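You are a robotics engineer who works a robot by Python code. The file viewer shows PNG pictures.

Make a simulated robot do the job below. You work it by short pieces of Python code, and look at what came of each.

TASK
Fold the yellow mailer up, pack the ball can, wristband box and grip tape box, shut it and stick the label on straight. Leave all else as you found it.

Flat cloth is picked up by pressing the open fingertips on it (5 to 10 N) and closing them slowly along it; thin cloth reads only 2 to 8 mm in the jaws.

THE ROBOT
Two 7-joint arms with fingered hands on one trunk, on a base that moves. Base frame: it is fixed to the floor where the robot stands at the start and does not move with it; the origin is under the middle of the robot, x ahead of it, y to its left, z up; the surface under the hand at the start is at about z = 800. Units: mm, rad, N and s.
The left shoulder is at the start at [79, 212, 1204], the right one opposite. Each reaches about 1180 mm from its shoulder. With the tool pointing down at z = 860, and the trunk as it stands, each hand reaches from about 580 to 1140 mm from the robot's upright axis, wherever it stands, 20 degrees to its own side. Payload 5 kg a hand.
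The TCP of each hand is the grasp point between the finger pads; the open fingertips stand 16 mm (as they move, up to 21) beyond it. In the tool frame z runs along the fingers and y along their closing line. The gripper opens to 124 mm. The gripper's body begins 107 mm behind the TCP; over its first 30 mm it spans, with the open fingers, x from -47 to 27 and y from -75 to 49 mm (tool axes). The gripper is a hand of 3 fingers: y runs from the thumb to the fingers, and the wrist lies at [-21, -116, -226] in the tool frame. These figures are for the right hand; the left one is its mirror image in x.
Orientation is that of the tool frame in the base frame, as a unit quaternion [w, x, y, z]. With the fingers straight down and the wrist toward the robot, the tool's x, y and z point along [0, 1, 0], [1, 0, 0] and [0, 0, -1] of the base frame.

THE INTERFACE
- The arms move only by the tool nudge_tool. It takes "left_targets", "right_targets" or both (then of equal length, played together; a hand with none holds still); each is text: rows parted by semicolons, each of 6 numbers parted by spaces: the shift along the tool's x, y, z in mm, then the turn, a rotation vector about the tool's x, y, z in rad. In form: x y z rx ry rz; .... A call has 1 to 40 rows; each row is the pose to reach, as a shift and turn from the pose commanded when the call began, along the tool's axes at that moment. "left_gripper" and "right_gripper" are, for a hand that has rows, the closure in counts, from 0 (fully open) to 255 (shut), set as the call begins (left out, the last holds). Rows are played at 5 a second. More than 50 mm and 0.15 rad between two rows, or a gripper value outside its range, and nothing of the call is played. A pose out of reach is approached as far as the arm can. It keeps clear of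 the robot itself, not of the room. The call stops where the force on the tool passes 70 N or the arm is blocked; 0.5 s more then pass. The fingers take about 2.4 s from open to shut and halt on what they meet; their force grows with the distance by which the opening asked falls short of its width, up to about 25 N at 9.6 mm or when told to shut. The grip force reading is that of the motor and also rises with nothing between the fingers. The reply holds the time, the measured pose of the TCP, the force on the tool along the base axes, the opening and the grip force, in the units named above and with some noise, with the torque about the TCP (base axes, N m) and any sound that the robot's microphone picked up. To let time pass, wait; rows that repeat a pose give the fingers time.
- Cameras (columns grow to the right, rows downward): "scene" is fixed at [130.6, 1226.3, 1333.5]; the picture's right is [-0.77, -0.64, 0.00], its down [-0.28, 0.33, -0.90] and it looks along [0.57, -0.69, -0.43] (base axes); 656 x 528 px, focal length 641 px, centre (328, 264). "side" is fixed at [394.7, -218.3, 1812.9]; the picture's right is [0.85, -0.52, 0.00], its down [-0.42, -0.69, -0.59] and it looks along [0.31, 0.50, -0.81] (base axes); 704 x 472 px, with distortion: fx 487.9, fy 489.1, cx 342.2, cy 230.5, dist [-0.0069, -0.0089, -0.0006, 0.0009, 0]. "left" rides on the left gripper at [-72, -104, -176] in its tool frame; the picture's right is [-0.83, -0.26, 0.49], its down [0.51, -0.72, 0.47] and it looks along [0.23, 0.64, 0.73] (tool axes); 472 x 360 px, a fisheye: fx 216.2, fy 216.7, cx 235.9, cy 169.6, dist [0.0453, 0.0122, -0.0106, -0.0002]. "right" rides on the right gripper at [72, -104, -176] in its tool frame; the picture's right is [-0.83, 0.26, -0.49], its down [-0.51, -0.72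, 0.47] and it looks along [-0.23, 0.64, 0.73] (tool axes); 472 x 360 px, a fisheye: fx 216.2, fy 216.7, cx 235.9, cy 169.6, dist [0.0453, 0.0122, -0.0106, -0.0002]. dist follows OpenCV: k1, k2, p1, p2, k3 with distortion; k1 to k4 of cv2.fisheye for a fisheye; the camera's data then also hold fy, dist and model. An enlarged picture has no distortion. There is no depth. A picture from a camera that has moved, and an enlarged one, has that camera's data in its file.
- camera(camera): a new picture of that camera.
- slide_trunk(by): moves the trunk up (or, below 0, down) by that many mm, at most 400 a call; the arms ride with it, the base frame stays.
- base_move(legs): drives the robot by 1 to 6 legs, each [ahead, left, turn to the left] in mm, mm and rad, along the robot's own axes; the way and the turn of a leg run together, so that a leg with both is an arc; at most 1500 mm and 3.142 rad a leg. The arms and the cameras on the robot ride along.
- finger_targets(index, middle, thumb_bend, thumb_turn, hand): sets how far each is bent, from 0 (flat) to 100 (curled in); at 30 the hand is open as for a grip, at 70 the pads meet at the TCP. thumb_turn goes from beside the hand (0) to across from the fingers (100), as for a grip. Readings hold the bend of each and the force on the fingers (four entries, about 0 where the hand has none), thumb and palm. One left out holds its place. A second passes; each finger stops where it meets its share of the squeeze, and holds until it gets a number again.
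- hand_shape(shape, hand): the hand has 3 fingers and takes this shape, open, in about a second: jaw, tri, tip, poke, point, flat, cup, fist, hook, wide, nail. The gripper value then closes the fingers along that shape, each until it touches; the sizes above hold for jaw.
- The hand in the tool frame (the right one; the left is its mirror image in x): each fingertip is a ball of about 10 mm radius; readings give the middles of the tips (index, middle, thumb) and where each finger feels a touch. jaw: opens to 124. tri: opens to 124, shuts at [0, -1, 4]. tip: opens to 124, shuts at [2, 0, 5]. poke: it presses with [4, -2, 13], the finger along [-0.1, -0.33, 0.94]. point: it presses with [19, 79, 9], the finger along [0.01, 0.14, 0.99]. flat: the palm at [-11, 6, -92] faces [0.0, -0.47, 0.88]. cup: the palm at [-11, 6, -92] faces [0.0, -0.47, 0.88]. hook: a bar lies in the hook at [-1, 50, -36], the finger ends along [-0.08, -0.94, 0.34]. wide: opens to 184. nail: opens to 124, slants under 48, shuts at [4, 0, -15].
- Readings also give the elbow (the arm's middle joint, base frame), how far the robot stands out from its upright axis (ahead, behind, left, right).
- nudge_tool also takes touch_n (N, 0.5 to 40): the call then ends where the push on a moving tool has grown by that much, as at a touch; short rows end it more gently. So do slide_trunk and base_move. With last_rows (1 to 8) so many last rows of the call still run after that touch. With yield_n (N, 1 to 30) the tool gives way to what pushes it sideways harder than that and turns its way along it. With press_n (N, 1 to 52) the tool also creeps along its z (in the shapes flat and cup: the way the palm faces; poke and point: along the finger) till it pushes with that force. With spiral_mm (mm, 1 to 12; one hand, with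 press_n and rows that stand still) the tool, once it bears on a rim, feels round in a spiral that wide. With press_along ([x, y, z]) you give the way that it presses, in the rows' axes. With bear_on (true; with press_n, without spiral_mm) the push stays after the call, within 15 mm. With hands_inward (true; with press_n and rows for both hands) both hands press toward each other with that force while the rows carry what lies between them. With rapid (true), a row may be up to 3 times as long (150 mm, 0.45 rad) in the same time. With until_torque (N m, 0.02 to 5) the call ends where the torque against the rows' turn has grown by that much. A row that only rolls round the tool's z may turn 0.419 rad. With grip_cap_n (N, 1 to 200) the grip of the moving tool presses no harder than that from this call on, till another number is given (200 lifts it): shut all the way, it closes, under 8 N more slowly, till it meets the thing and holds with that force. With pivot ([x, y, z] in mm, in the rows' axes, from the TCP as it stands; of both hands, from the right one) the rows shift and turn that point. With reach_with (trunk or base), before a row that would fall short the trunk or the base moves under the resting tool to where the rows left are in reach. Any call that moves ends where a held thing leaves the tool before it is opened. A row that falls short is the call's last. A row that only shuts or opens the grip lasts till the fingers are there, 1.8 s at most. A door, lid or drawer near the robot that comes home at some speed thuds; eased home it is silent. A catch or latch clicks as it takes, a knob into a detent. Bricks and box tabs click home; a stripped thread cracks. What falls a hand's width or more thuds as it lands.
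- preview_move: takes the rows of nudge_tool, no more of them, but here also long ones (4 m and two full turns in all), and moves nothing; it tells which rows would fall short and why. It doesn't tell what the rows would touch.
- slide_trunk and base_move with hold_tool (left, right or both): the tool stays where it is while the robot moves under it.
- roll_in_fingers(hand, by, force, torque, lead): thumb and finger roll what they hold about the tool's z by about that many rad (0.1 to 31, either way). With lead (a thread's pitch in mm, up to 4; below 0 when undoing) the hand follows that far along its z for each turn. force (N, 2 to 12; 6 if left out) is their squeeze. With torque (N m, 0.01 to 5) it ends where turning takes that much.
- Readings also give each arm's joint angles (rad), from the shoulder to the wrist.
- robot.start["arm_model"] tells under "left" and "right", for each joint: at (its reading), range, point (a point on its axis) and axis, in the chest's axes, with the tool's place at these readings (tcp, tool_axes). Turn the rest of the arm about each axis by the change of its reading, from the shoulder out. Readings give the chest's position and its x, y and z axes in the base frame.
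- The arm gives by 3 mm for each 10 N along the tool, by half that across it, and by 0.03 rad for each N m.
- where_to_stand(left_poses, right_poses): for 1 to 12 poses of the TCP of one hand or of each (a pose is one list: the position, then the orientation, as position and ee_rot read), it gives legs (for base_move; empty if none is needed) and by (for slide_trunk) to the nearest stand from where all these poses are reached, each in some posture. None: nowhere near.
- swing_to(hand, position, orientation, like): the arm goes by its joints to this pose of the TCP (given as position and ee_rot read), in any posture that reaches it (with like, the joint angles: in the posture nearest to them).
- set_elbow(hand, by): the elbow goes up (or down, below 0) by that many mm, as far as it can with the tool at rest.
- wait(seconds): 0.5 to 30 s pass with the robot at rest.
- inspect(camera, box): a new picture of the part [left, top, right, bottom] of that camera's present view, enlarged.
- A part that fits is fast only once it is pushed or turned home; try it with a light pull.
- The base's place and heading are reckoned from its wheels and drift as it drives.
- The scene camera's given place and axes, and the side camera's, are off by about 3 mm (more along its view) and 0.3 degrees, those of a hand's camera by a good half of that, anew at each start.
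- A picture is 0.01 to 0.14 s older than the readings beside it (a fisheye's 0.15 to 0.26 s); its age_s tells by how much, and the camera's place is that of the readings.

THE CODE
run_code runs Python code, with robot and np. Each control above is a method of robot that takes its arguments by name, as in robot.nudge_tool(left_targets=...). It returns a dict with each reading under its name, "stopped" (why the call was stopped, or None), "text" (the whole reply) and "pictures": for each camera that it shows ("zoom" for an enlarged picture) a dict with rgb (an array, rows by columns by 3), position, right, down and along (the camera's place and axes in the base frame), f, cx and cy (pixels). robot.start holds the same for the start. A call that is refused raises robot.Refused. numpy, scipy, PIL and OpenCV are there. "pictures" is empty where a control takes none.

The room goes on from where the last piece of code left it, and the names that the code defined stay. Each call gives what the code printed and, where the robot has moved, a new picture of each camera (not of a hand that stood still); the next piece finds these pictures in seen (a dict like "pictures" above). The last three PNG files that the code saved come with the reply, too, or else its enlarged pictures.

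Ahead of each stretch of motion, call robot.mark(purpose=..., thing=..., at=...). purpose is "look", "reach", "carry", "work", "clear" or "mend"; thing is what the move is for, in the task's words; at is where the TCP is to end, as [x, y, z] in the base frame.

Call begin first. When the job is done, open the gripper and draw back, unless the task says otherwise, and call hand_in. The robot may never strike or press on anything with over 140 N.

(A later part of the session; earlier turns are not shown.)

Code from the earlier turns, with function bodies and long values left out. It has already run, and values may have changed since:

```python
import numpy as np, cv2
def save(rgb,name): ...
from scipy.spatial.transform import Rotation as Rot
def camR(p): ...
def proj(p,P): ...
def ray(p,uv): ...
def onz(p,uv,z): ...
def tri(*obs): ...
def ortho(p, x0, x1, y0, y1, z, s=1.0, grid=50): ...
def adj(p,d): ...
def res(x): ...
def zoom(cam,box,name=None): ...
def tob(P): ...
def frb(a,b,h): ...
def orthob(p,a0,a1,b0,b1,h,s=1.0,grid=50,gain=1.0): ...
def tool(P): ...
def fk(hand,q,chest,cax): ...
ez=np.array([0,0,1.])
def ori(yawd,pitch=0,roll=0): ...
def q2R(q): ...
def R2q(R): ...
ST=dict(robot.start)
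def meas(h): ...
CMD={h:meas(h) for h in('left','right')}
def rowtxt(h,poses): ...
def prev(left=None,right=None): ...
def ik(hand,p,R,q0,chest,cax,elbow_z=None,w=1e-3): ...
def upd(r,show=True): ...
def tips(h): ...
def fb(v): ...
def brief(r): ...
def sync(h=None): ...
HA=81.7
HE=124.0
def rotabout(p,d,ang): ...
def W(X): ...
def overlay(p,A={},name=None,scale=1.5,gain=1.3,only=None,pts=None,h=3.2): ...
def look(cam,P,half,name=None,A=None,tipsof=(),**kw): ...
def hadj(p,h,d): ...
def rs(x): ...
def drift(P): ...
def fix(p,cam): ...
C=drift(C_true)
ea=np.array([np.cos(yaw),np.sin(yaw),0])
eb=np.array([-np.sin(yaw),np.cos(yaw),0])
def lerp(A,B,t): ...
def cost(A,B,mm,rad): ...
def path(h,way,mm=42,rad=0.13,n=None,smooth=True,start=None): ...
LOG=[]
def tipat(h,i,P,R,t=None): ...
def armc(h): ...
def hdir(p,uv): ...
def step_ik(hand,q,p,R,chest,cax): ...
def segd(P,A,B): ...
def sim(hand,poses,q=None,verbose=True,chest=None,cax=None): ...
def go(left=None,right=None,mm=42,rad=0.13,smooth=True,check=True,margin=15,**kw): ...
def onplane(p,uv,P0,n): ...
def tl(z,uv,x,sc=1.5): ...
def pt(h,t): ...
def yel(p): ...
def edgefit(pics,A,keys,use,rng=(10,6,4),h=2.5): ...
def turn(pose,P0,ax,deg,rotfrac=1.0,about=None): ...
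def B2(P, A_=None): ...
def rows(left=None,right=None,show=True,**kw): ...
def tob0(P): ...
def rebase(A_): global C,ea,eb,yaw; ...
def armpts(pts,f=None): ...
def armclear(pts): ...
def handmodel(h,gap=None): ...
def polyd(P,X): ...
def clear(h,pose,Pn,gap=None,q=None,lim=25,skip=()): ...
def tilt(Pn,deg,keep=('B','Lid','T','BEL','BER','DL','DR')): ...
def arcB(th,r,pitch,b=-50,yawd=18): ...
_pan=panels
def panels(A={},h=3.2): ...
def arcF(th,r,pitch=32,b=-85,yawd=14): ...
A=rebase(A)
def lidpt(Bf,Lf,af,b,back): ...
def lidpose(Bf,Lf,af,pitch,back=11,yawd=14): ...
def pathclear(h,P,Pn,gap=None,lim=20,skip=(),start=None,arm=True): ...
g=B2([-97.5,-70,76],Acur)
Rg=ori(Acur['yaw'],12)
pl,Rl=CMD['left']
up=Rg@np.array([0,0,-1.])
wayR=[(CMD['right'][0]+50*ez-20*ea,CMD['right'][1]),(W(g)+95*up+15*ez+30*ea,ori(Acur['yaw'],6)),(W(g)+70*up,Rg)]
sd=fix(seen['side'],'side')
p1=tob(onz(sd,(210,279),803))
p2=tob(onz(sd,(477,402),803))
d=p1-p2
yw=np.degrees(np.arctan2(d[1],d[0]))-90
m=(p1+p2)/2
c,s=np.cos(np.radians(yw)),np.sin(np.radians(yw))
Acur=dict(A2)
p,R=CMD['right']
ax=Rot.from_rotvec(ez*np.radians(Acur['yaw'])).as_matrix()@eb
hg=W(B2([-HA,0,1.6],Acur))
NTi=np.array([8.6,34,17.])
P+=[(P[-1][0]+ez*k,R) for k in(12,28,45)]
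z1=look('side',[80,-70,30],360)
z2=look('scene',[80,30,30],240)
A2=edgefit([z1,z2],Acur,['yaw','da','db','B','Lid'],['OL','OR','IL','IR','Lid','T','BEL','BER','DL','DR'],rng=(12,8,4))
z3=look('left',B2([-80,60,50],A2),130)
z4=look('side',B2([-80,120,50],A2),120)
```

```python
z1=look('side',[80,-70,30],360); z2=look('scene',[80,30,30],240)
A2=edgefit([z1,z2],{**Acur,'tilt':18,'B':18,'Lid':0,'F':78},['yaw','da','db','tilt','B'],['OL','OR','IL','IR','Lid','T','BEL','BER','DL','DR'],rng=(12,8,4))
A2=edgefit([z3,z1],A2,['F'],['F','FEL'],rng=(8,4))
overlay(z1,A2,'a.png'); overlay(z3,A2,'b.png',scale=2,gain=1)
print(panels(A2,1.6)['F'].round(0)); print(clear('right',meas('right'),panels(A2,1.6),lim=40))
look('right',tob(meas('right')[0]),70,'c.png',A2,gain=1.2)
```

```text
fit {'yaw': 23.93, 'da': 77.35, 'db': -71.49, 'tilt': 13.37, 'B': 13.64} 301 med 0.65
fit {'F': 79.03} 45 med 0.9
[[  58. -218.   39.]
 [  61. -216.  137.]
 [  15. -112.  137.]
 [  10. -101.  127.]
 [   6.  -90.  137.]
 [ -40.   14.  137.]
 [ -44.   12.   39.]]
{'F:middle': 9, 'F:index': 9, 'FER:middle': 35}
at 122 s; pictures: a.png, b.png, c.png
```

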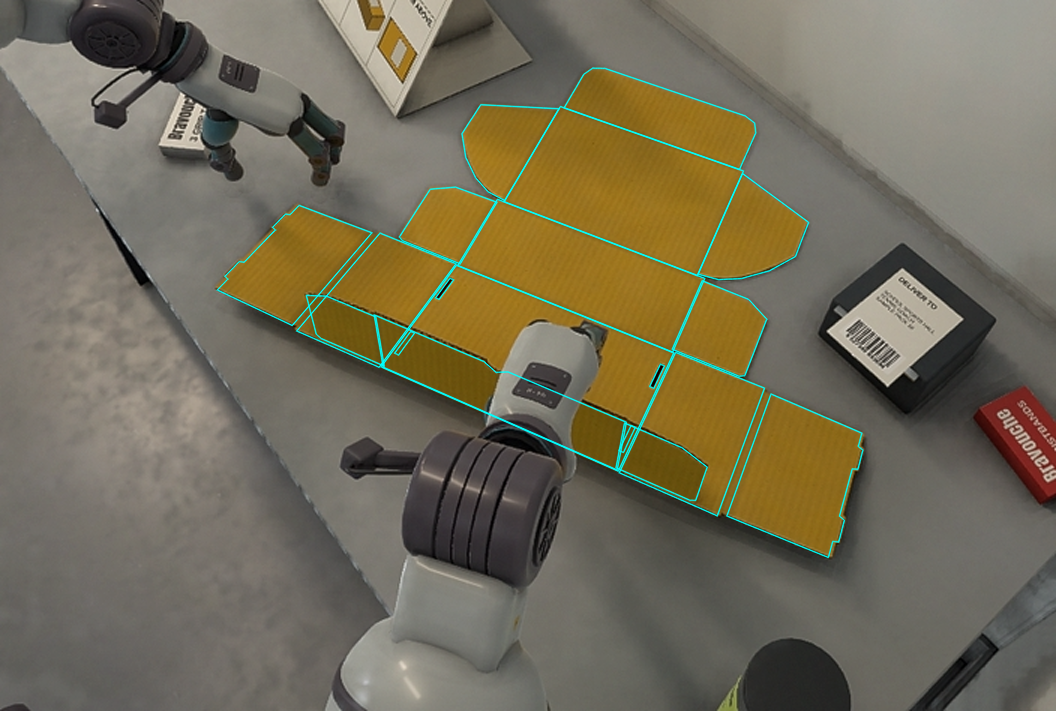

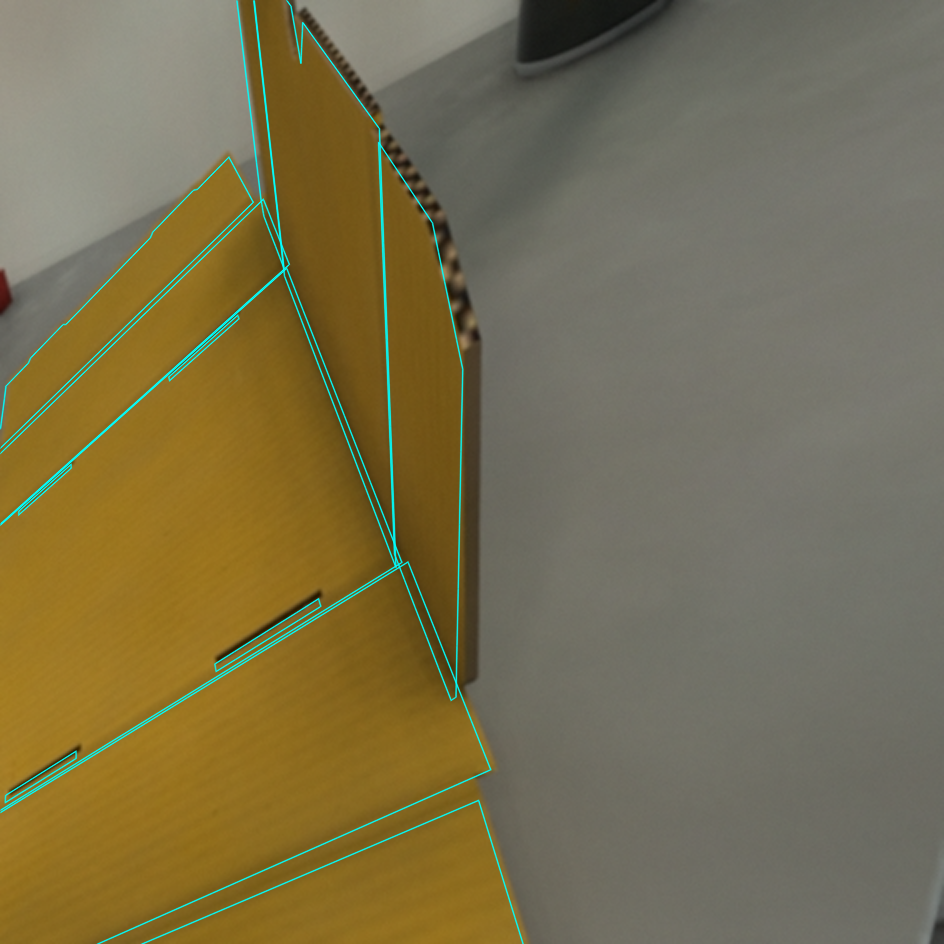

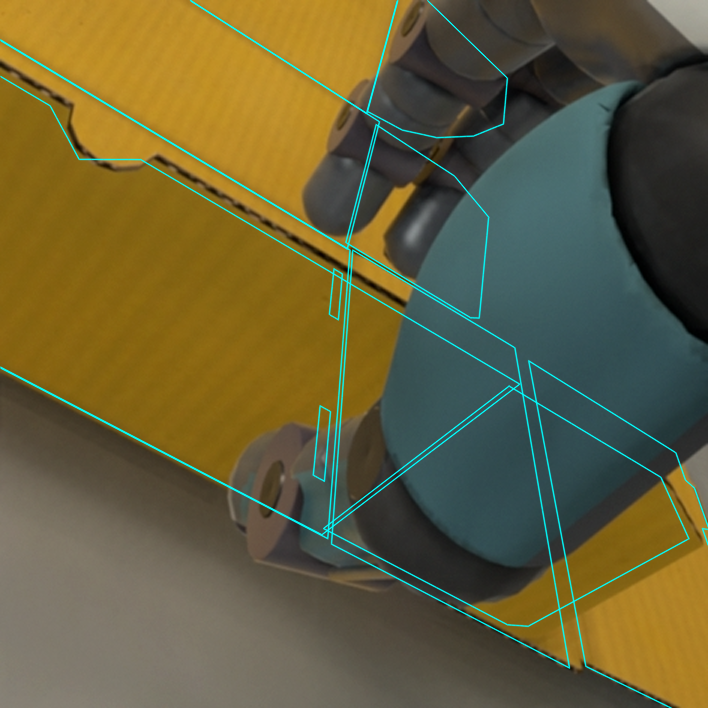

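```python
Acur=dict(A2); sync()
g=B2([-73.5,-68,112],Acur); Rg=ori(Acur['yaw'],2)
robot.mark(purpose='mend',thing='slide the yellow mailer back',at=list(frb(-93,-68,74)))
go(right=[(W(g)+38*ez,ori(Acur['yaw'],8)),(W(g),Rg)],mm=16,show=False)
rows(right=[CMD['right']],right_gripper=255,grip_cap_n=14); print(ST['right_gripper_force'],ST['right_touch'])
def carry(t):
    Ai={'yaw':Acur['yaw']*(1-t),'da':Acur['da']*(1-t),'db':Acur['db']*(1-t)}; return (W(B2([-92,-68,74.5],Ai)),ori(Ai['yaw'],8))
P=[(W(B2([-81,-68,97],Acur)),ori(Acur['yaw'],4)),(W(B2([-88,-68,82],Acur)),ori(Acur['yaw'],7))]+[carry(t) for t in np.linspace(0.04,1,11)]
sim('right',P)
if ST['right_finger forces'][4]>3:
    rows(right=P)
    z1=look('side',[60,0,30],330); z2=look('scene',[60,140,30],220)
    A2=edgefit([z1,z2],{**A},['yaw','da','db','B','Lid'],['OL','OR','IL','IR','Lid','T','BEL','BER','DL','DR'],rng=(14,8,4))
    overlay(z1,A2,'a.png')
```

```text
t 126.6 stopped: None ["right joints allow a turn about the tool's z of: [2.094, -3.665]", 'stops so far: 1']
  l tcp [ 14.8 286.5  39.2] F [-0.4  0.9  0.4] gap 75.3 ff [0.1, 0.0, 0.0, 0.1, 0.0, 0.0] elb [-405.  587.  444.] 
     tips [[45.6, 248.9, 33.6], [59.7, 267.3, 33.5], [-22.6, 318.5, 36.8]]
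  r tcp [  37.9 -166.   112.4] F [ 0.9 -0.7  0.7] gap 0.1 ff [8.9, 3.0, 0.1, 0.1, 11.9, 0.1] elb [-404. -439.  130.] 
     tips [[38.9, -154.3, 107.4], [51.5, -177.8, 108.1], [27.3, -170.9, 108.9]]
13.9 [[8.4, -0.9, 5.2], [-16.0, -1.4, 4.2], [-0.5, -4.2, 4.0]]
right q [ 0.18  0.13 -0.45  2.27 -0.31 -1.48  0.5 ] err 0.0 elbow [-558. -309.   69.] wrist [-238.  -89.  282.] {'can': 122, 'tab': 147, 'wall': 59, 'board': 537}
t 129.7 stopped: None ["right joints allow a turn about the tool's z of: [1.571, -5.236]", 'stops so far: 1']
  l tcp [ 14.2 285.6  39.2] F [-0.9 -0.4 -0.4] gap 75.3 ff [0.0, 0.0, 0.1, 0.0, 0.0, 0.1] elb [-405.  587.  444.] 
     tips [[44.8, 247.9, 33.6], [59.0, 266.3, 33.5], [-23.2, 317.7, 36.8]]
  r tcp [-91.6 -68.9  73. ] F [-0.9  0.2 -0.1] gap 0.1 ff [9.5, 2.6, 0.1, 0.0, 12.3, 0.1] elb [-532. -349.   77.] 
     tips [[-85.1, -60.4, 69.4], [-83.6, -85.2, 69.6], [-102.9, -69.1, 68.3]]
fit {'yaw': -0.77, 'da': -1.83, 'db': -0.59, 'B': 13.61, 'Lid': -1.42} 294 med 0.7
at 130 s; pictures: scene, right, side, a.png
```

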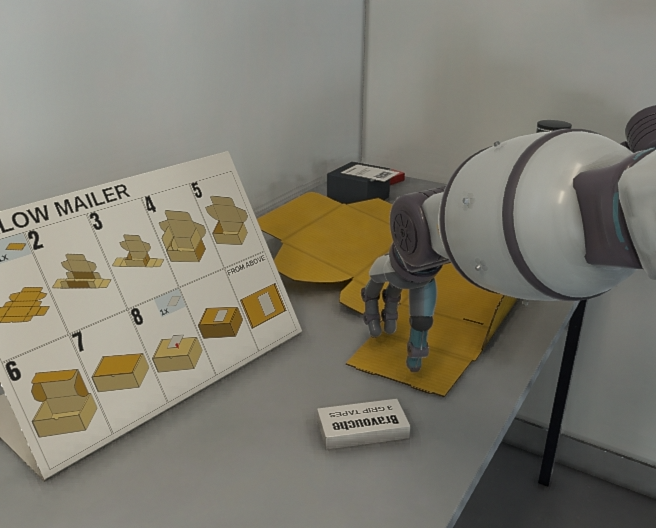

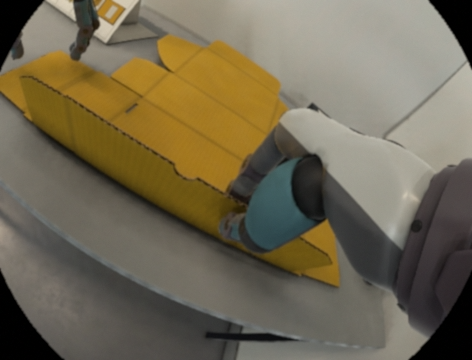

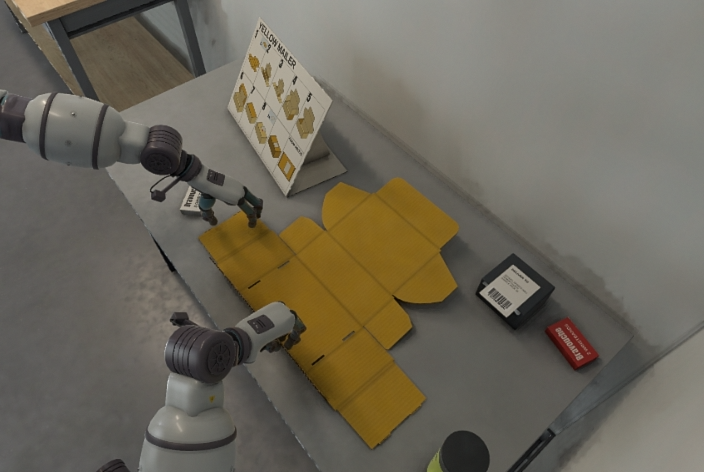

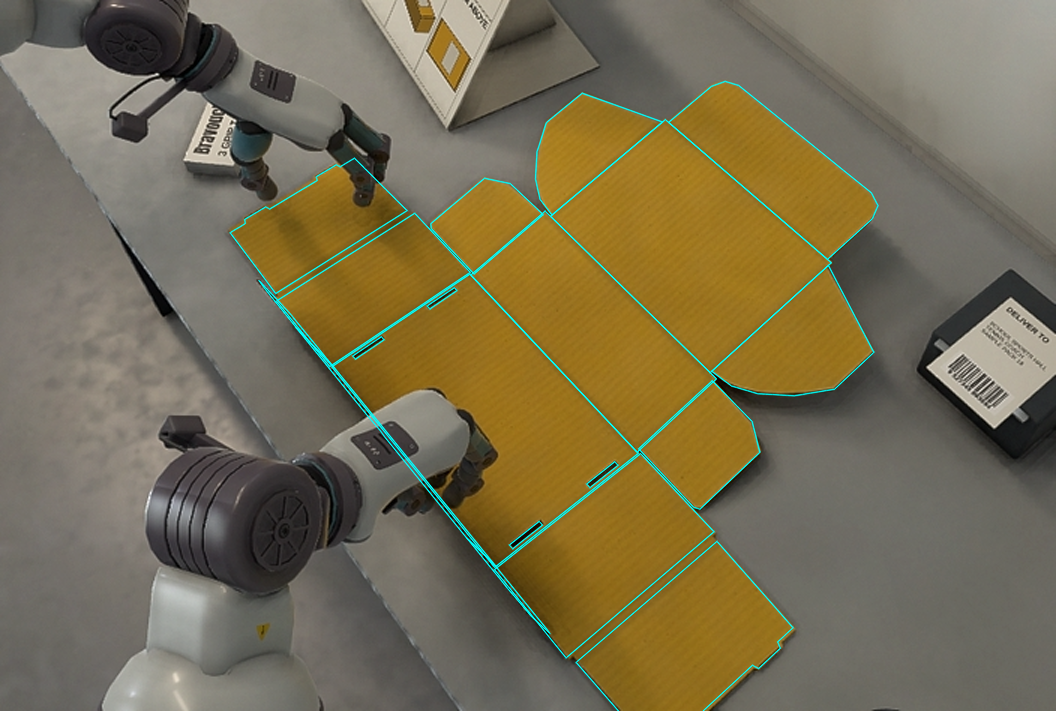

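```python
A=rebase(A2); sync('left')
robot.mark(purpose='work',thing='hold the yellow mailer down',at=list(frb(8,279,18)))
rows(left=path('left',[(frb(8,279,20),ori(-40))],mm=6),press_n=32,bear_on=True,show=False)
robot.mark(purpose='reach',thing='lid and back wall of the yellow mailer',at=list(lidpose(14,-2,345,-22,back=18)[0]))
p,R=CMD['right']
rows(right=[(p,R)],right_gripper=158,show=False)
appr=[(p+90*ez-8*ea,ori(4,6)),(frb(200,-150,150),ori(14,-8)),lidpose(14,-2,352,-22,back=-28)]
print(pathclear('right',path('right',appr,mm=36),panels(A,1.6),gap=47,lim=30))
go(right=appr,mm=36)
z1=look('side',[60,0,30],330); z2=look('scene',[60,140,30],220)
A2=edgefit([z1,z2],{**A},['yaw','da','db','B','Lid'],['OL','OR','IL','IR','Lid','T','BEL','BER','DL','DR'],rng=(8,4))
look('right',[320,-140,60],60,'a.png',A2,gain=1.3)
```

```text
{'F:thumb': (12, 1), 'Lid:index': (29, 14), 'DR:index': (27, 14)}
t 137.4 stopped: None ["right joints allow a turn about the tool's z of: [1.047, -0.524]", 'stops so far: 1']
  l tcp [ 10.9 278.4  16.4] F [ 2.7  5.5 30.7] gap 73.9 ff [12.2, 3.0, 0.0, 0.0, 16.0, 0.0] elb [-408.  577.  432.] 
     tips [[41.3, 242.1, 12.5], [57.2, 261.0, 13.0], [-25.8, 312.5, 13.2]]
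  r tcp [ 311.5 -161.6  104. ] F [-0.1  0.2  0.6] gap 46.0 ff [0.1, 0.0, 0.0, 0.1, 0.0, 0.1] elb [-130. -279.  324.] 
     tips [[337.5, -145.3, 87.1], [344.1, -170.1, 86.8], [279.6, -170.4, 113.4]]
fit {'yaw': 0.23, 'da': 0.57, 'db': -0.21, 'B': 14.25, 'Lid': -2.11} 224 med 0.52
at 137 s; pictures: scene, right, left, side, a.png
```

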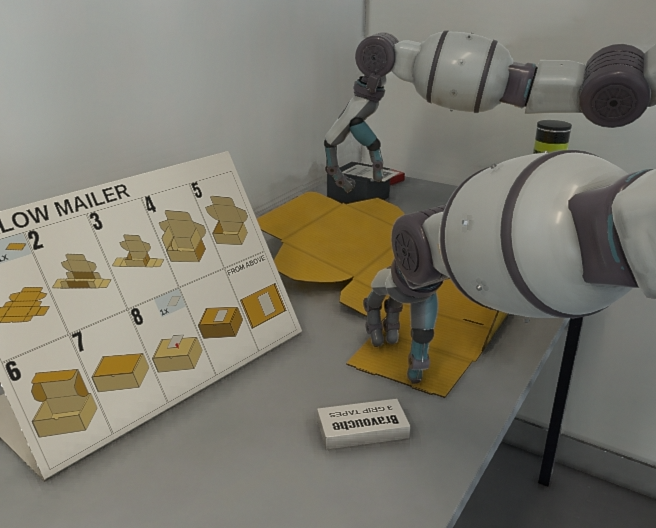

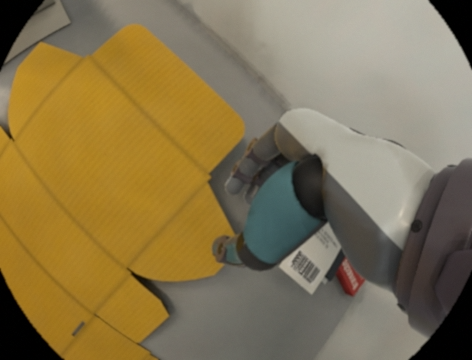

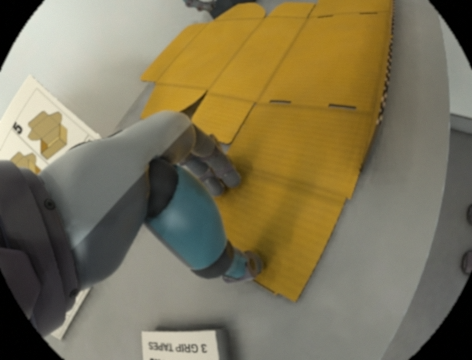

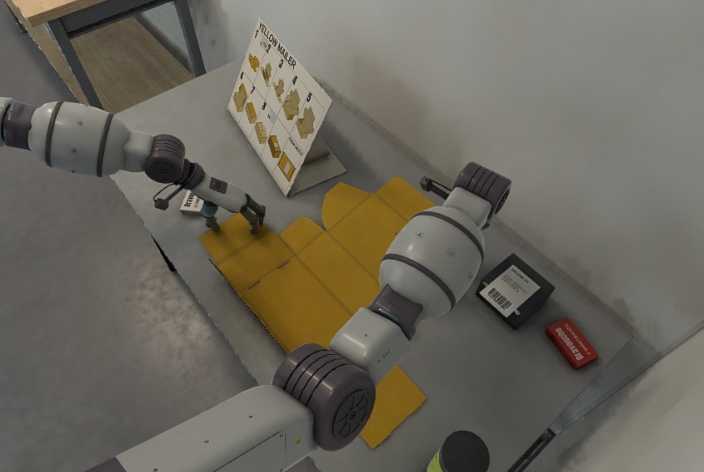

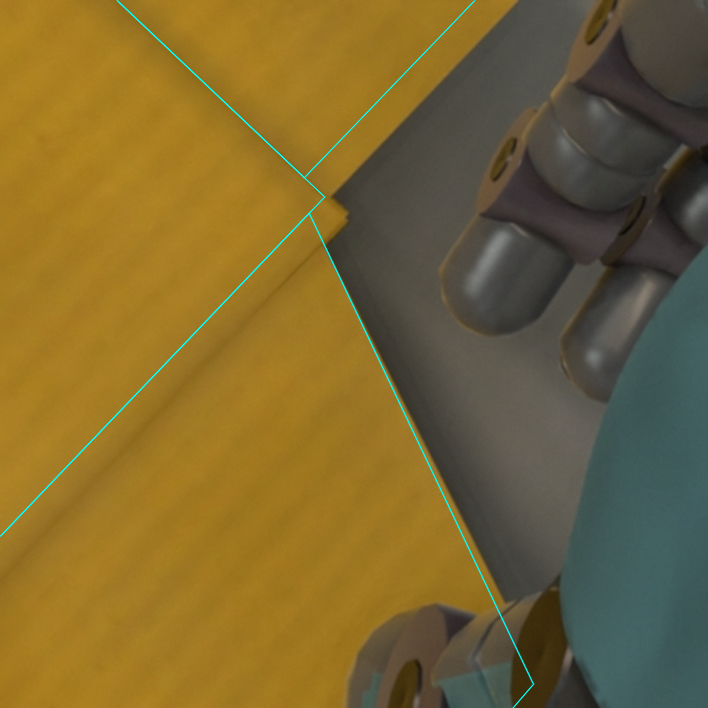

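```python
def lidk(Bf): return lidpose(Bf,np.interp(Bf,[14,30,56,135],[-2,3,10,10]),np.interp(Bf,[14,30,56,90],[314,309,305,303]),np.interp(Bf,[14,30,56,90,135],[-22,-21,-14,-2,12]))
P=[lidpose(14,-2,352,-22,back=-5),lidpose(14,-2,347,-22,back=15),lidpose(14,-2,332,-22,back=16),lidpose(14,-2,317,-22,back=14)]+[lidk(b) for b in(17,21,26,32,38,44,50,56,63,70,77,84,90)]
sim('right',P); print(prev(right=P)['text'])
robot.mark(purpose='work',thing='back wall of the yellow mailer',at=list(P[-1][0]))
rows(right=P); print(ST['right_touch'],armclear(armc('right')))
z1=look('side',[40,0,120],330); z2=look('scene',[40,60,150],240)
A2=edgefit([z1,z2],{**A},['yaw','da','db'],['OL','OR','IL','IR'],rng=(8,4))
A2=edgefit([z1,z2],{**A2,'B':90,'Lid':10},['B','Lid'],['Lid','T','BEL','BER','DL'],rng=(14,8,4))
overlay(z1,A2,'a.png'); overlay(z2,A2,'b.png')
```

```text
right q [ 0.7   0.33 -0.25  2.12  0.36 -1.84  0.3 ] err 0.0 elbow [-317. -390.  149.] wrist [ -59. -206.  459.] {'can': 113, 'tab': 143, 'wall': 125, 'board': 386}
every row is in reach
right fingertips at the last pose, as now bent (base frame): [[667.0, 160.0, 1022.0], [677.0, 137.0, 1022.0], [609.0, 126.0, 1025.0]]
t 142.2 stopped: None ["right joints allow a turn about the tool's z of: [0.524, -3.84]", 'stops so far: 1']
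  l tcp [ 11.  278.1  16.4] F [ 1.1  4.8 31.8] gap 74.0 ff [11.7, 3.0, 0.0, 0.0, 16.9, 0.0] elb [-406.  578.  432.] 
     tips [[41.3, 241.8, 12.5], [57.3, 260.6, 12.9], [-25.8, 312.2, 13.1]]
  r tcp [  42.7 -154.   226.3] F [0.2 0.8 0.8] gap 46.3 ff [0.8, 0.0, 0.1, 0.0, 0.0, 0.0] elb [-314. -394.  151.] 
     tips [[71.9, -138.6, 220.1], [79.3, -161.7, 220.7], [9.6, -163.0, 223.5]]
[[11.0, 24.8, 5.8], None, None] {'can': 149, 'tab': 150, 'wall': 121, 'board': 543}
fit {'yaw': 0.08, 'da': -0.17, 'db': 2.63} 65 med 0.34
fit {'B': 91.43, 'Lid': 7.18} 117 med 0.53
at 142 s; pictures: scene, right, side, a.png, b.png
```

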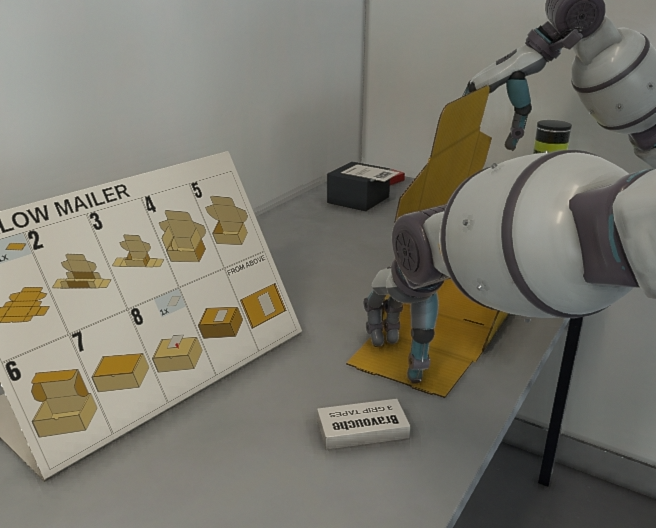

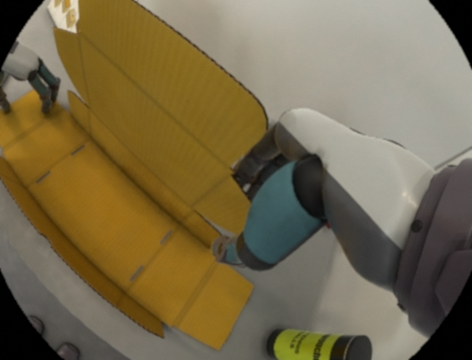

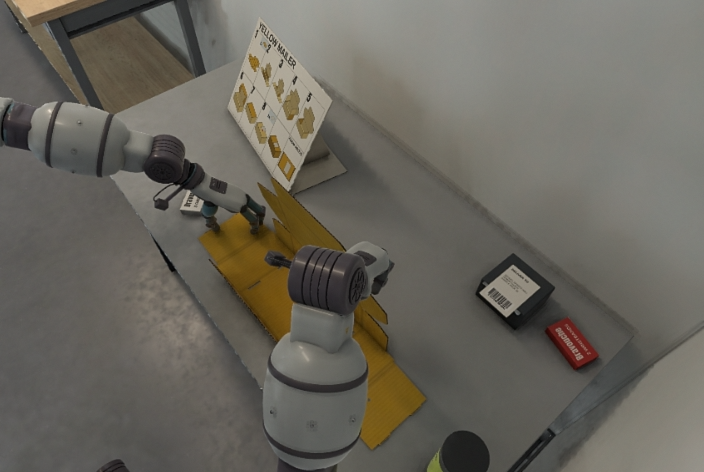

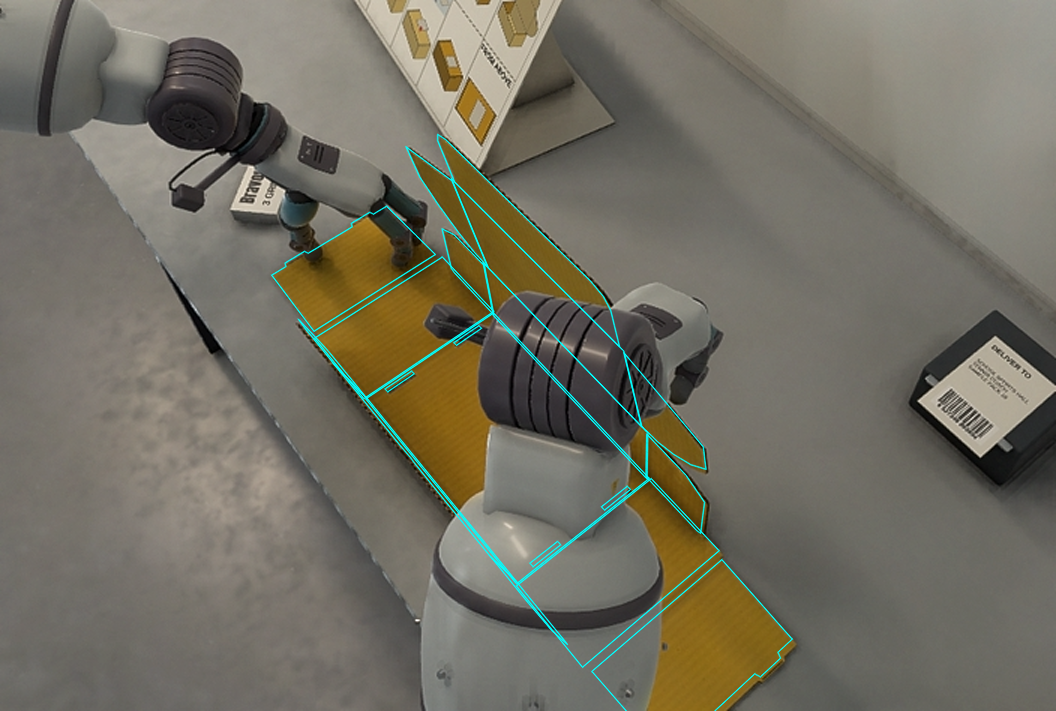

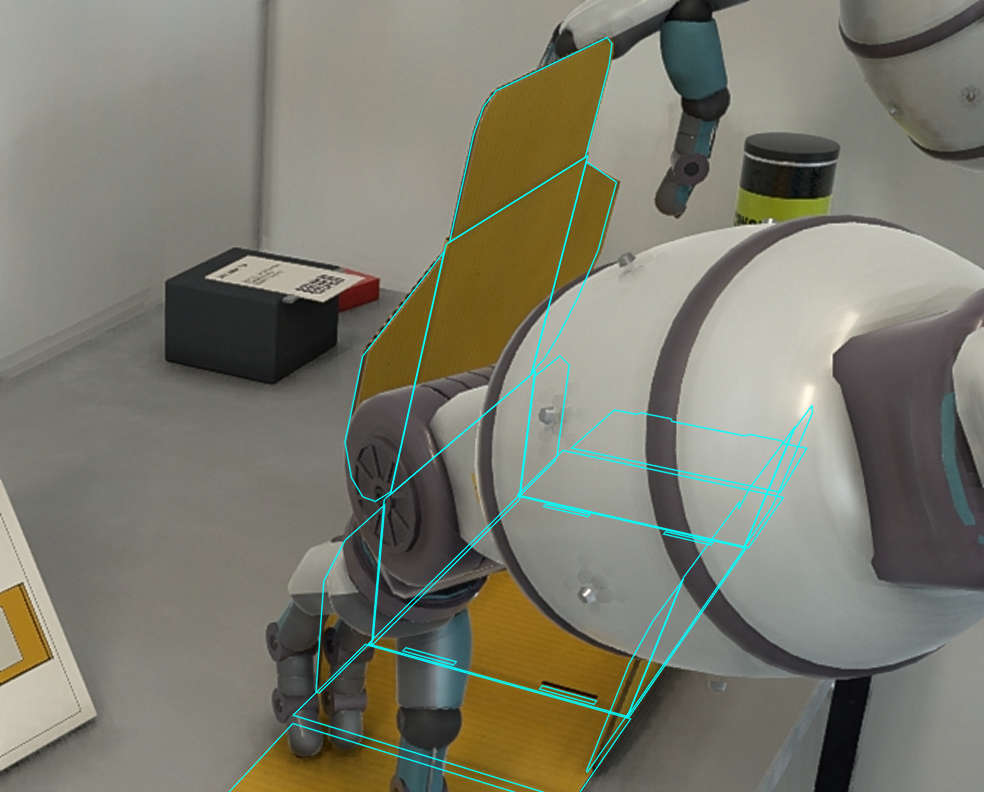

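```python
P=[lidk(b) for b in(97,104,111,118,124,130,134)]+[lidpose(135,13,303,12)]
sim('right',P); print(prev(right=P)['text'])
robot.mark(purpose='work',thing='back wall of the yellow mailer',at=list(P[-1][0]))
rows(right=P); print(ST['right_touch'],armclear(armc('right')))
z1=look('side',[-20,0,80],300); z2=look('scene',[-20,60,100],200); z3=look('left',[0,130,70],110)
A2=edgefit([z1,z2],{**A},['yaw','da','db'],['OL','OR','IL','IR'],rng=(8,4))
A2=edgefit([z1,z2],{**A2,'B':135,'Lid':13},['B','Lid'],['Lid','T','B','BEL','BER','DL'],rng=(14,8,4))
overlay(z1,A2,'a.png'); overlay(z3,A2,'b.png',scale=2,gain=1)
```

```text
right q [ 0.14  0.43 -0.28  2.48  0.1  -1.42  0.4 ] err 10.4 elbow [-555. -459.  104.] wrist [-263. -219.  334.] {'can': 162, 'tab': 162, 'wall': 50, 'board': 569}
every row is in reach
right fingertips at the last pose, as now bent (base frame): [[510.0, 130.0, 947.0], [519.0, 108.0, 947.0], [453.0, 97.0, 935.0]]
t 144.1 stopped: None ["right joints allow a turn about the tool's z of: [1.047, -5.061]", 'stops so far: 1']
  l tcp [ 11.1 278.1  16.4] F [-0.1  4.6 32.2] gap 74.0 ff [11.8, 3.2, 0.0, 0.0, 17.1, 0.0] elb [-406.  581.  430.] 
     tips [[41.4, 241.7, 12.5], [57.3, 260.5, 12.9], [-25.6, 312.2, 13.2]]
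  r tcp [-119.4 -157.9  147.4] F [ 0.9 -0.1  1. ] gap 47.0 ff [1.5, 0.1, 0.0, 0.0, 0.0, 0.0] elb [-558. -458.  107.] 
     tips [[-89.7, -142.4, 149.1], [-82.4, -165.5, 150.0], [-150.8, -166.6, 136.4]]
[[10.2, 27.1, 9.9], None, None] {'can': 271, 'tab': 249, 'wall': 50, 'board': 656}
fit {'yaw': 0.01, 'da': -0.57, 'db': 2.35} 84 med 0.28
fit {'B': 138.54, 'Lid': 6.28} 91 med 1.37
at 144 s; pictures: scene, right, side, a.png, b.png
```

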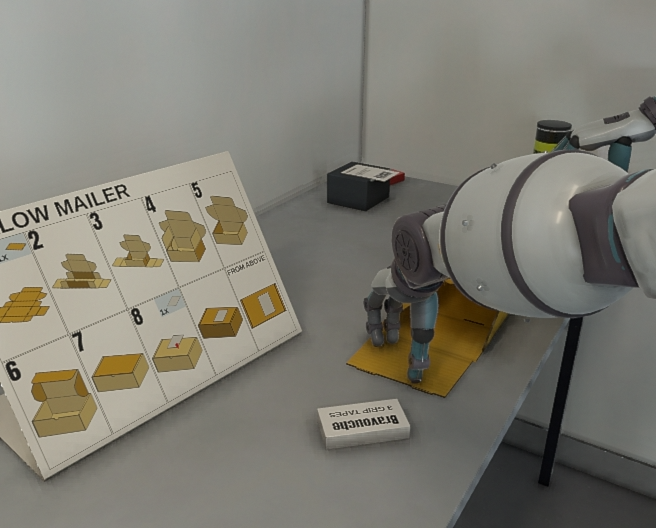

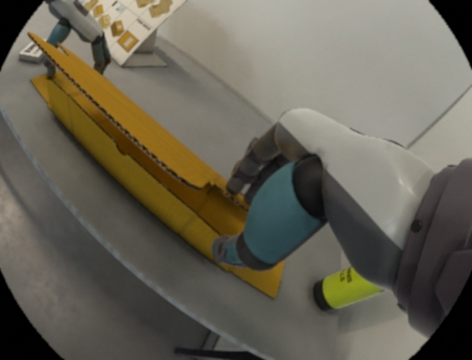

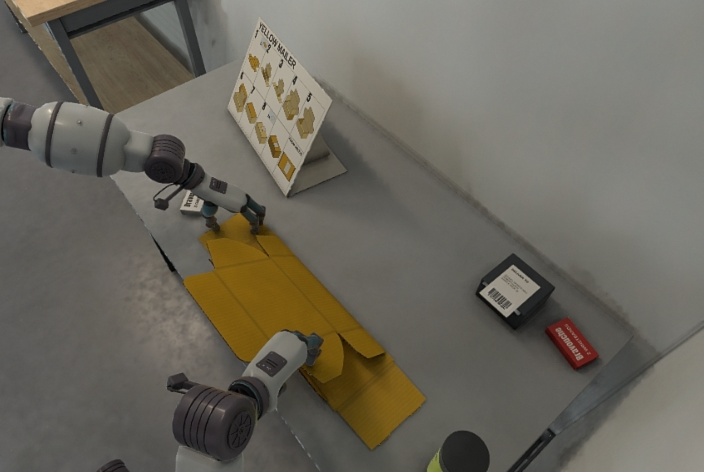

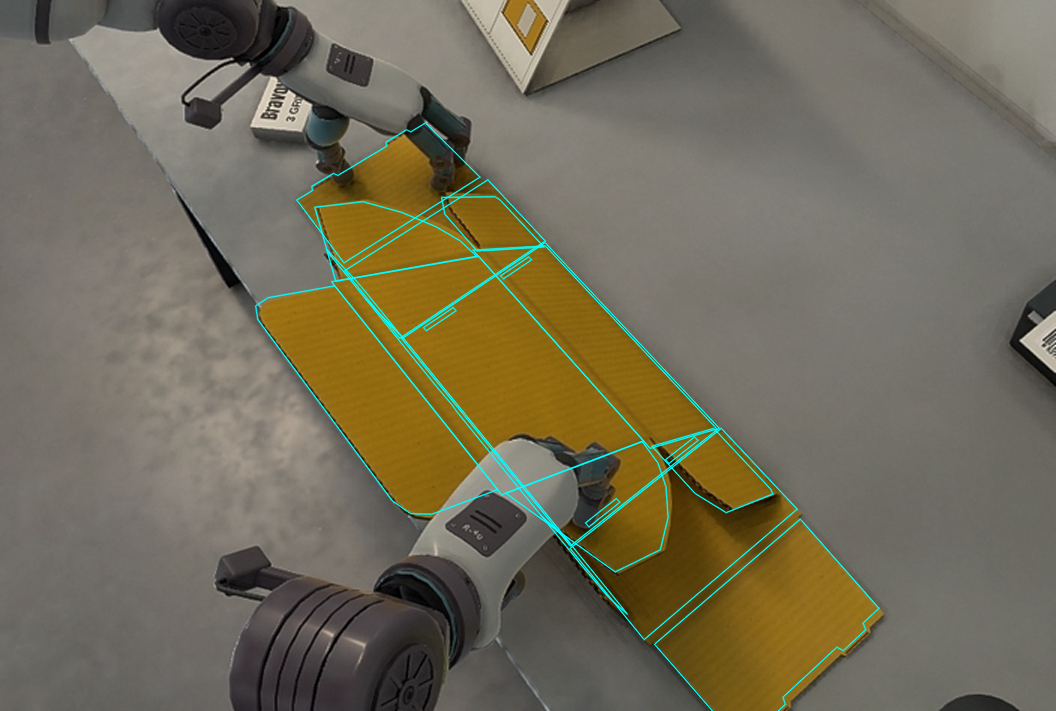

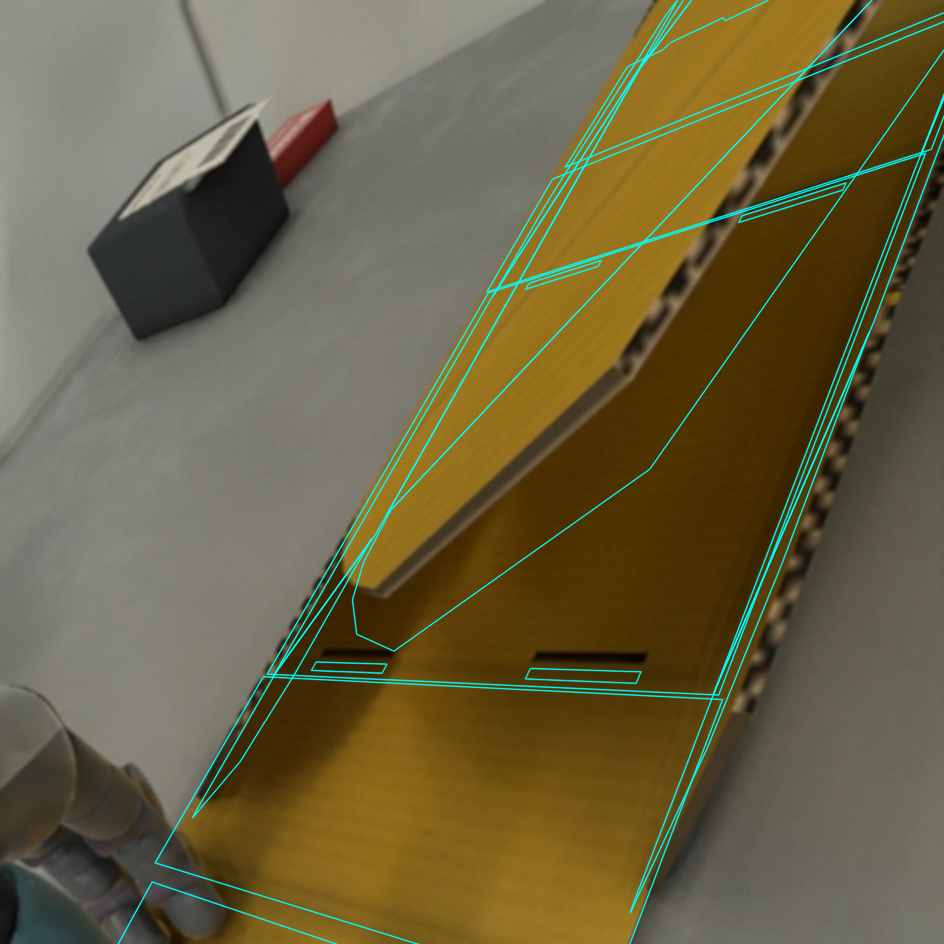

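```python
for i in range(3):
    upd(robot.wait(seconds=2.5),False); print(ST['right_finger forces'][0])
def lidr(Bf): return lidpose(Bf,np.interp(Bf,[70,135],[0,10]),306,np.interp(Bf,[56,90,135],[-14,-2,12]))
P=[lidr(b) for b in(128,120,112,104,96,88,81,75,70)]
robot.mark(purpose='clear',thing='back wall of the yellow mailer',at=list(P[-1][0]))
rows(right=P); print(ST['right_touch'],armclear(armc('right')))
z1=look('side',[40,0,120],330); z2=look('scene',[80,60,150],240); z3=look('left',[80,130,70],110)
A2=edgefit([z1,z2],{**A,'B':73,'Lid':0},['B','Lid'],['Lid','T','BEL','BER','DL'],rng=(14,8,4))
overlay(z1,A2,'a.png'); overlay(z2,A2,'b.png')
```

```text
1.0
1.2
0.9
t 154.0 stopped: None ["right joints allow a turn about the tool's z of: [0.698, -3.316]", 'stops so far: 1']
  l tcp [ 11.3 277.9  16.4] F [ 0.7  4.  31.4] gap 74.0 ff [12.0, 2.9, 0.0, 0.0, 16.5, 0.1] elb [-406.  581.  430.] 
     tips [[41.5, 241.6, 12.5], [57.5, 260.4, 12.9], [-25.4, 312.1, 13.2]]
  r tcp [ 143.  -159.5  215.7] F [-0.3 -0.4 -0.5] gap 47.0 ff [0.1, 0.0, 0.0, 0.0, 0.1, 0.0] elb [-242. -368.  198.] 
     tips [[172.2, -143.9, 205.3], [178.6, -167.3, 205.8], [109.9, -168.7, 217.3]]
None {'can': 118, 'tab': 153, 'wall': 146, 'board': 480}
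fit {'B': 68.93, 'Lid': 0.92} 130 med 0.69
at 154 s; pictures: scene, right, side, a.png, b.png
```

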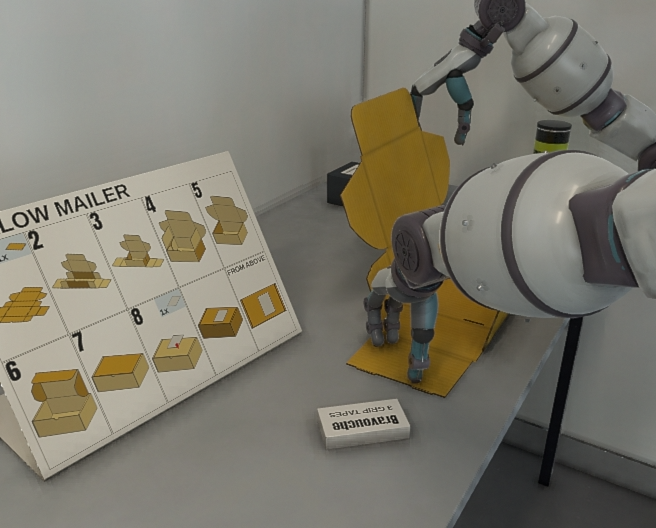

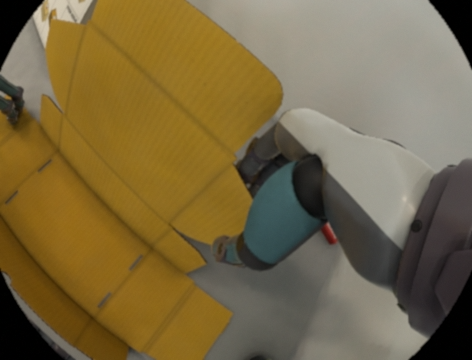

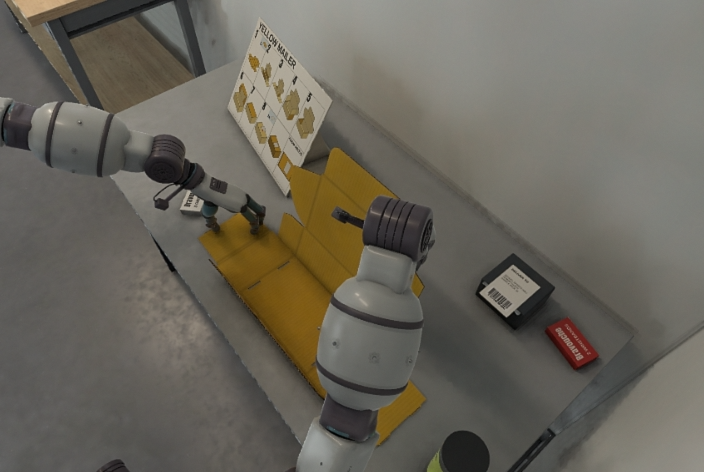

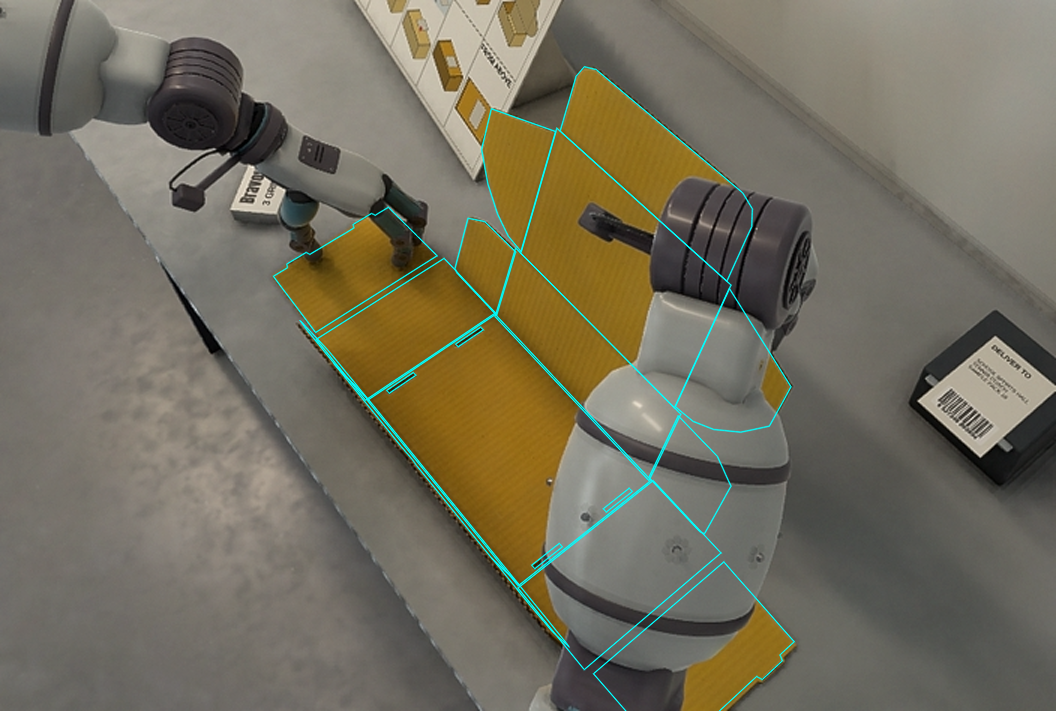

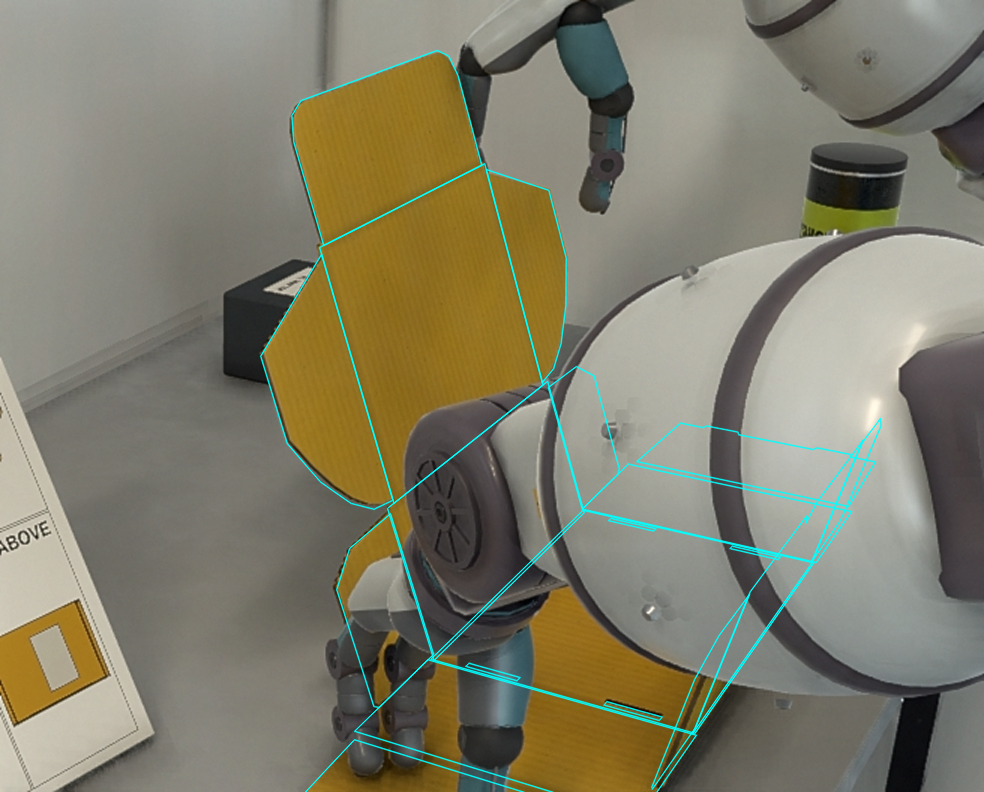

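```python
from scipy.optimize import minimize
A={**A,'B':68.,'Lid':0.5}
def polyd(P,X):
    o=X.mean(0); n=np.zeros(3)
    for i in range(len(X)): n+=np.cross(X[i]-o,X[(i+1)%len(X)]-o)
    n/=np.linalg.norm(n); Q=P-o; dn=Q@n; Pp=P-dn[:,None]*n
    A_=X; B_=np.roll(X,-1,0); E=B_-A_
    t=np.clip(np.einsum('pej,ej->pe',Pp[:,None]-A_,E)/np.einsum('ej,ej->e',E,E),0,1)
    de=np.linalg.norm(Pp[:,None]-(A_+t[...,None]*E),axis=2).min(1)
    U=A_-Pp[:,None]; V=B_-Pp[:,None]; ang=np.arctan2(np.cross(U,V)@n,np.einsum('pej,pej->pe',U,V)).sum(1)
    return np.hypot(np.where(np.abs(ang)>3,0,de),dn)
FLAT=_pan({},1.6)
def xf(T,X): return X@T[:3,:3].T+T[:3,3]
def earpanels(wall,side,w,e):
    s=1 if side=='L' else -1
    Tw=rotabout([-HA,0,1.6],[0,1,0],w) if wall=='F' else rotabout([HA,0,1.6],[0,-1,0],w)
    o={'ear':xf(Tw@rotabout([0,s*HE,1.6],[s,0,0],e),FLAT[wall+'E'+side]),'wall':xf(Tw,FLAT[wall])}
    if wall=='B': o['lid']=xf(Tw,FLAT['Lid']); o['dust']=xf(Tw,FLAT['D'+side])
    return o
def earsim(h,wall,side,poses,gap=124,start=None,w0=None,kw=None,sub=4,show=True):
    Ph,rad,N=handmodel(h,gap); w0=w0 or A[wall]; kw=kw or(3.6 if wall=='F' else 2.5); w,e,emax=w0,0.,0.; out=[]
    pts=list(poses)
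    for i in range(1,len(pts)):
        for t in np.arange(1,sub+1)/sub:
            p,R=lerp(pts[i-1],pts[i],t); S=(p+Ph@R.T-C)@np.array([ea,eb,ez]).T
            def En(x):
                Pn=earpanels(wall,side,*x); pen=sum((np.minimum(polyd(S,X)-rad-1.6,0)**2).sum() for X in Pn.values())+min(Pn['ear'][:,2].min()-3.2,0)**2
                rest=max(emax*0.4,emax-57); ke=95/max(emax-rest,18); d=x[1]-rest; lim=95/ke
                Ee=0.5*ke*d*d if d<lim else 95*(d-lim/2)
                return (0.5*kw*(x[0]-w0)**2+Ee+20*max(x[1]-135,0)**2)*np.pi/180+1.5*pen
            s=minimize(En,[w,e],method='L-BFGS-B',bounds=[(w-6,w+6),(e-7,e+7)],options={'maxiter':15,'eps':1e-3}); w,e=s.x; emax=max(emax,e)
        Pn=earpanels(wall,side,w,e); con=[]
        for n,X in Pn.items():
            d=polyd(S,X)-rad-1.6; j=d.argmin()
            if d[j]<3: con.append('%s:%s h%d %.0f'%(n,N[j],S[j,2],d[j]))
        out.append((w,e))
        if show: print(i,'wall %.0f ear %.0f'%(w,e),con)
    return out
THo=np.array([0.2,-72.5,2.0])
def earpose(h,wall,side,w,e,r,up,yawd,pitch,roll=0,off=11.5):
    s=1 if side=='L' else -1; sa=-1 if wall=='F' else 1
    Tw=rotabout([-HA,0,1.6],[0,1,0],w) if wall=='F' else rotabout([HA,0,1.6],[0,-1,0],w)
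    X=xf(Tw@rotabout([0,s*HE,1.6],[s,0,0],e),np.array([[sa*(HA+up),s*(HE+r),1.6-off]]))[0]
    return tipat(h,2,X,ori(yawd,pitch,roll),THo*[1 if h=='right' else -1,1,1])
es=[0,10,25,40,55,70,85,100,112,124,134]
PB=[earpose('right','B','R',68,-22,64,25,100,25)]+[earpose('right','B','R',68+16*np.cos(np.radians(e)),e,60,np.interp(e,[0,90,135],[28,22,24]),np.interp(e,[0,135],[100,75]),25) for e in es]
print([tob(p+R@THo).round(0).tolist() for p,R in PB])
earsim('right','B','R',PB)
q,_=sim('right',path('right',[(frb(120,-240,230),ori(40,5)),PB[0]])); sim('right',PB,q)
```

```text
[[123.0, -179.0, 12.0], [96.0, -184.0, 28.0], [86.0, -185.0, 29.0], [70.0, -183.0, 30.0], [57.0, -177.0, 32.0], [46.0, -168.0, 35.0], [38.0, -155.0, 39.0], [35.0, -141.0, 43.0], [36.0, -125.0, 48.0], [40.0, -112.0, 50.0], [46.0, -100.0, 51.0], [52.0, -91.0, 50.0]]
1 wall 44 ear -2 ['ear:thumb h26 -1']
2 wall 62 ear -3 ['ear:thumb h27 -0']
3 wall 68 ear -0 []
4 wall 68 ear -0 []
5 wall 68 ear -0 []
6 wall 68 ear -0 []
7 wall 68 ear -0 []
8 wall 68 ear -0 []
9 wall 68 ear -0 []
10 wall 68 ear -0 []
11 wall 68 ear -0 []
right q [ 0.83  0.31 -0.24  1.17  1.47 -1.61 -1.46] err 0.0 elbow [-269. -379.  181.] wrist [ 168. -309.  200.] {'can': -15, 'tab': 109, 'wall': 60, 'board': 497}
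right q [ 0.58  0.24 -0.2   1.66  1.18 -1.27 -0.95] err 0.2 elbow [-368. -357.  116.] wrist [  38. -227.  238.] {'can': -4, 'tab': 100, 'wall': 110, 'board': 457}
at 154 s; pictures: none, as the robot has not moved
```

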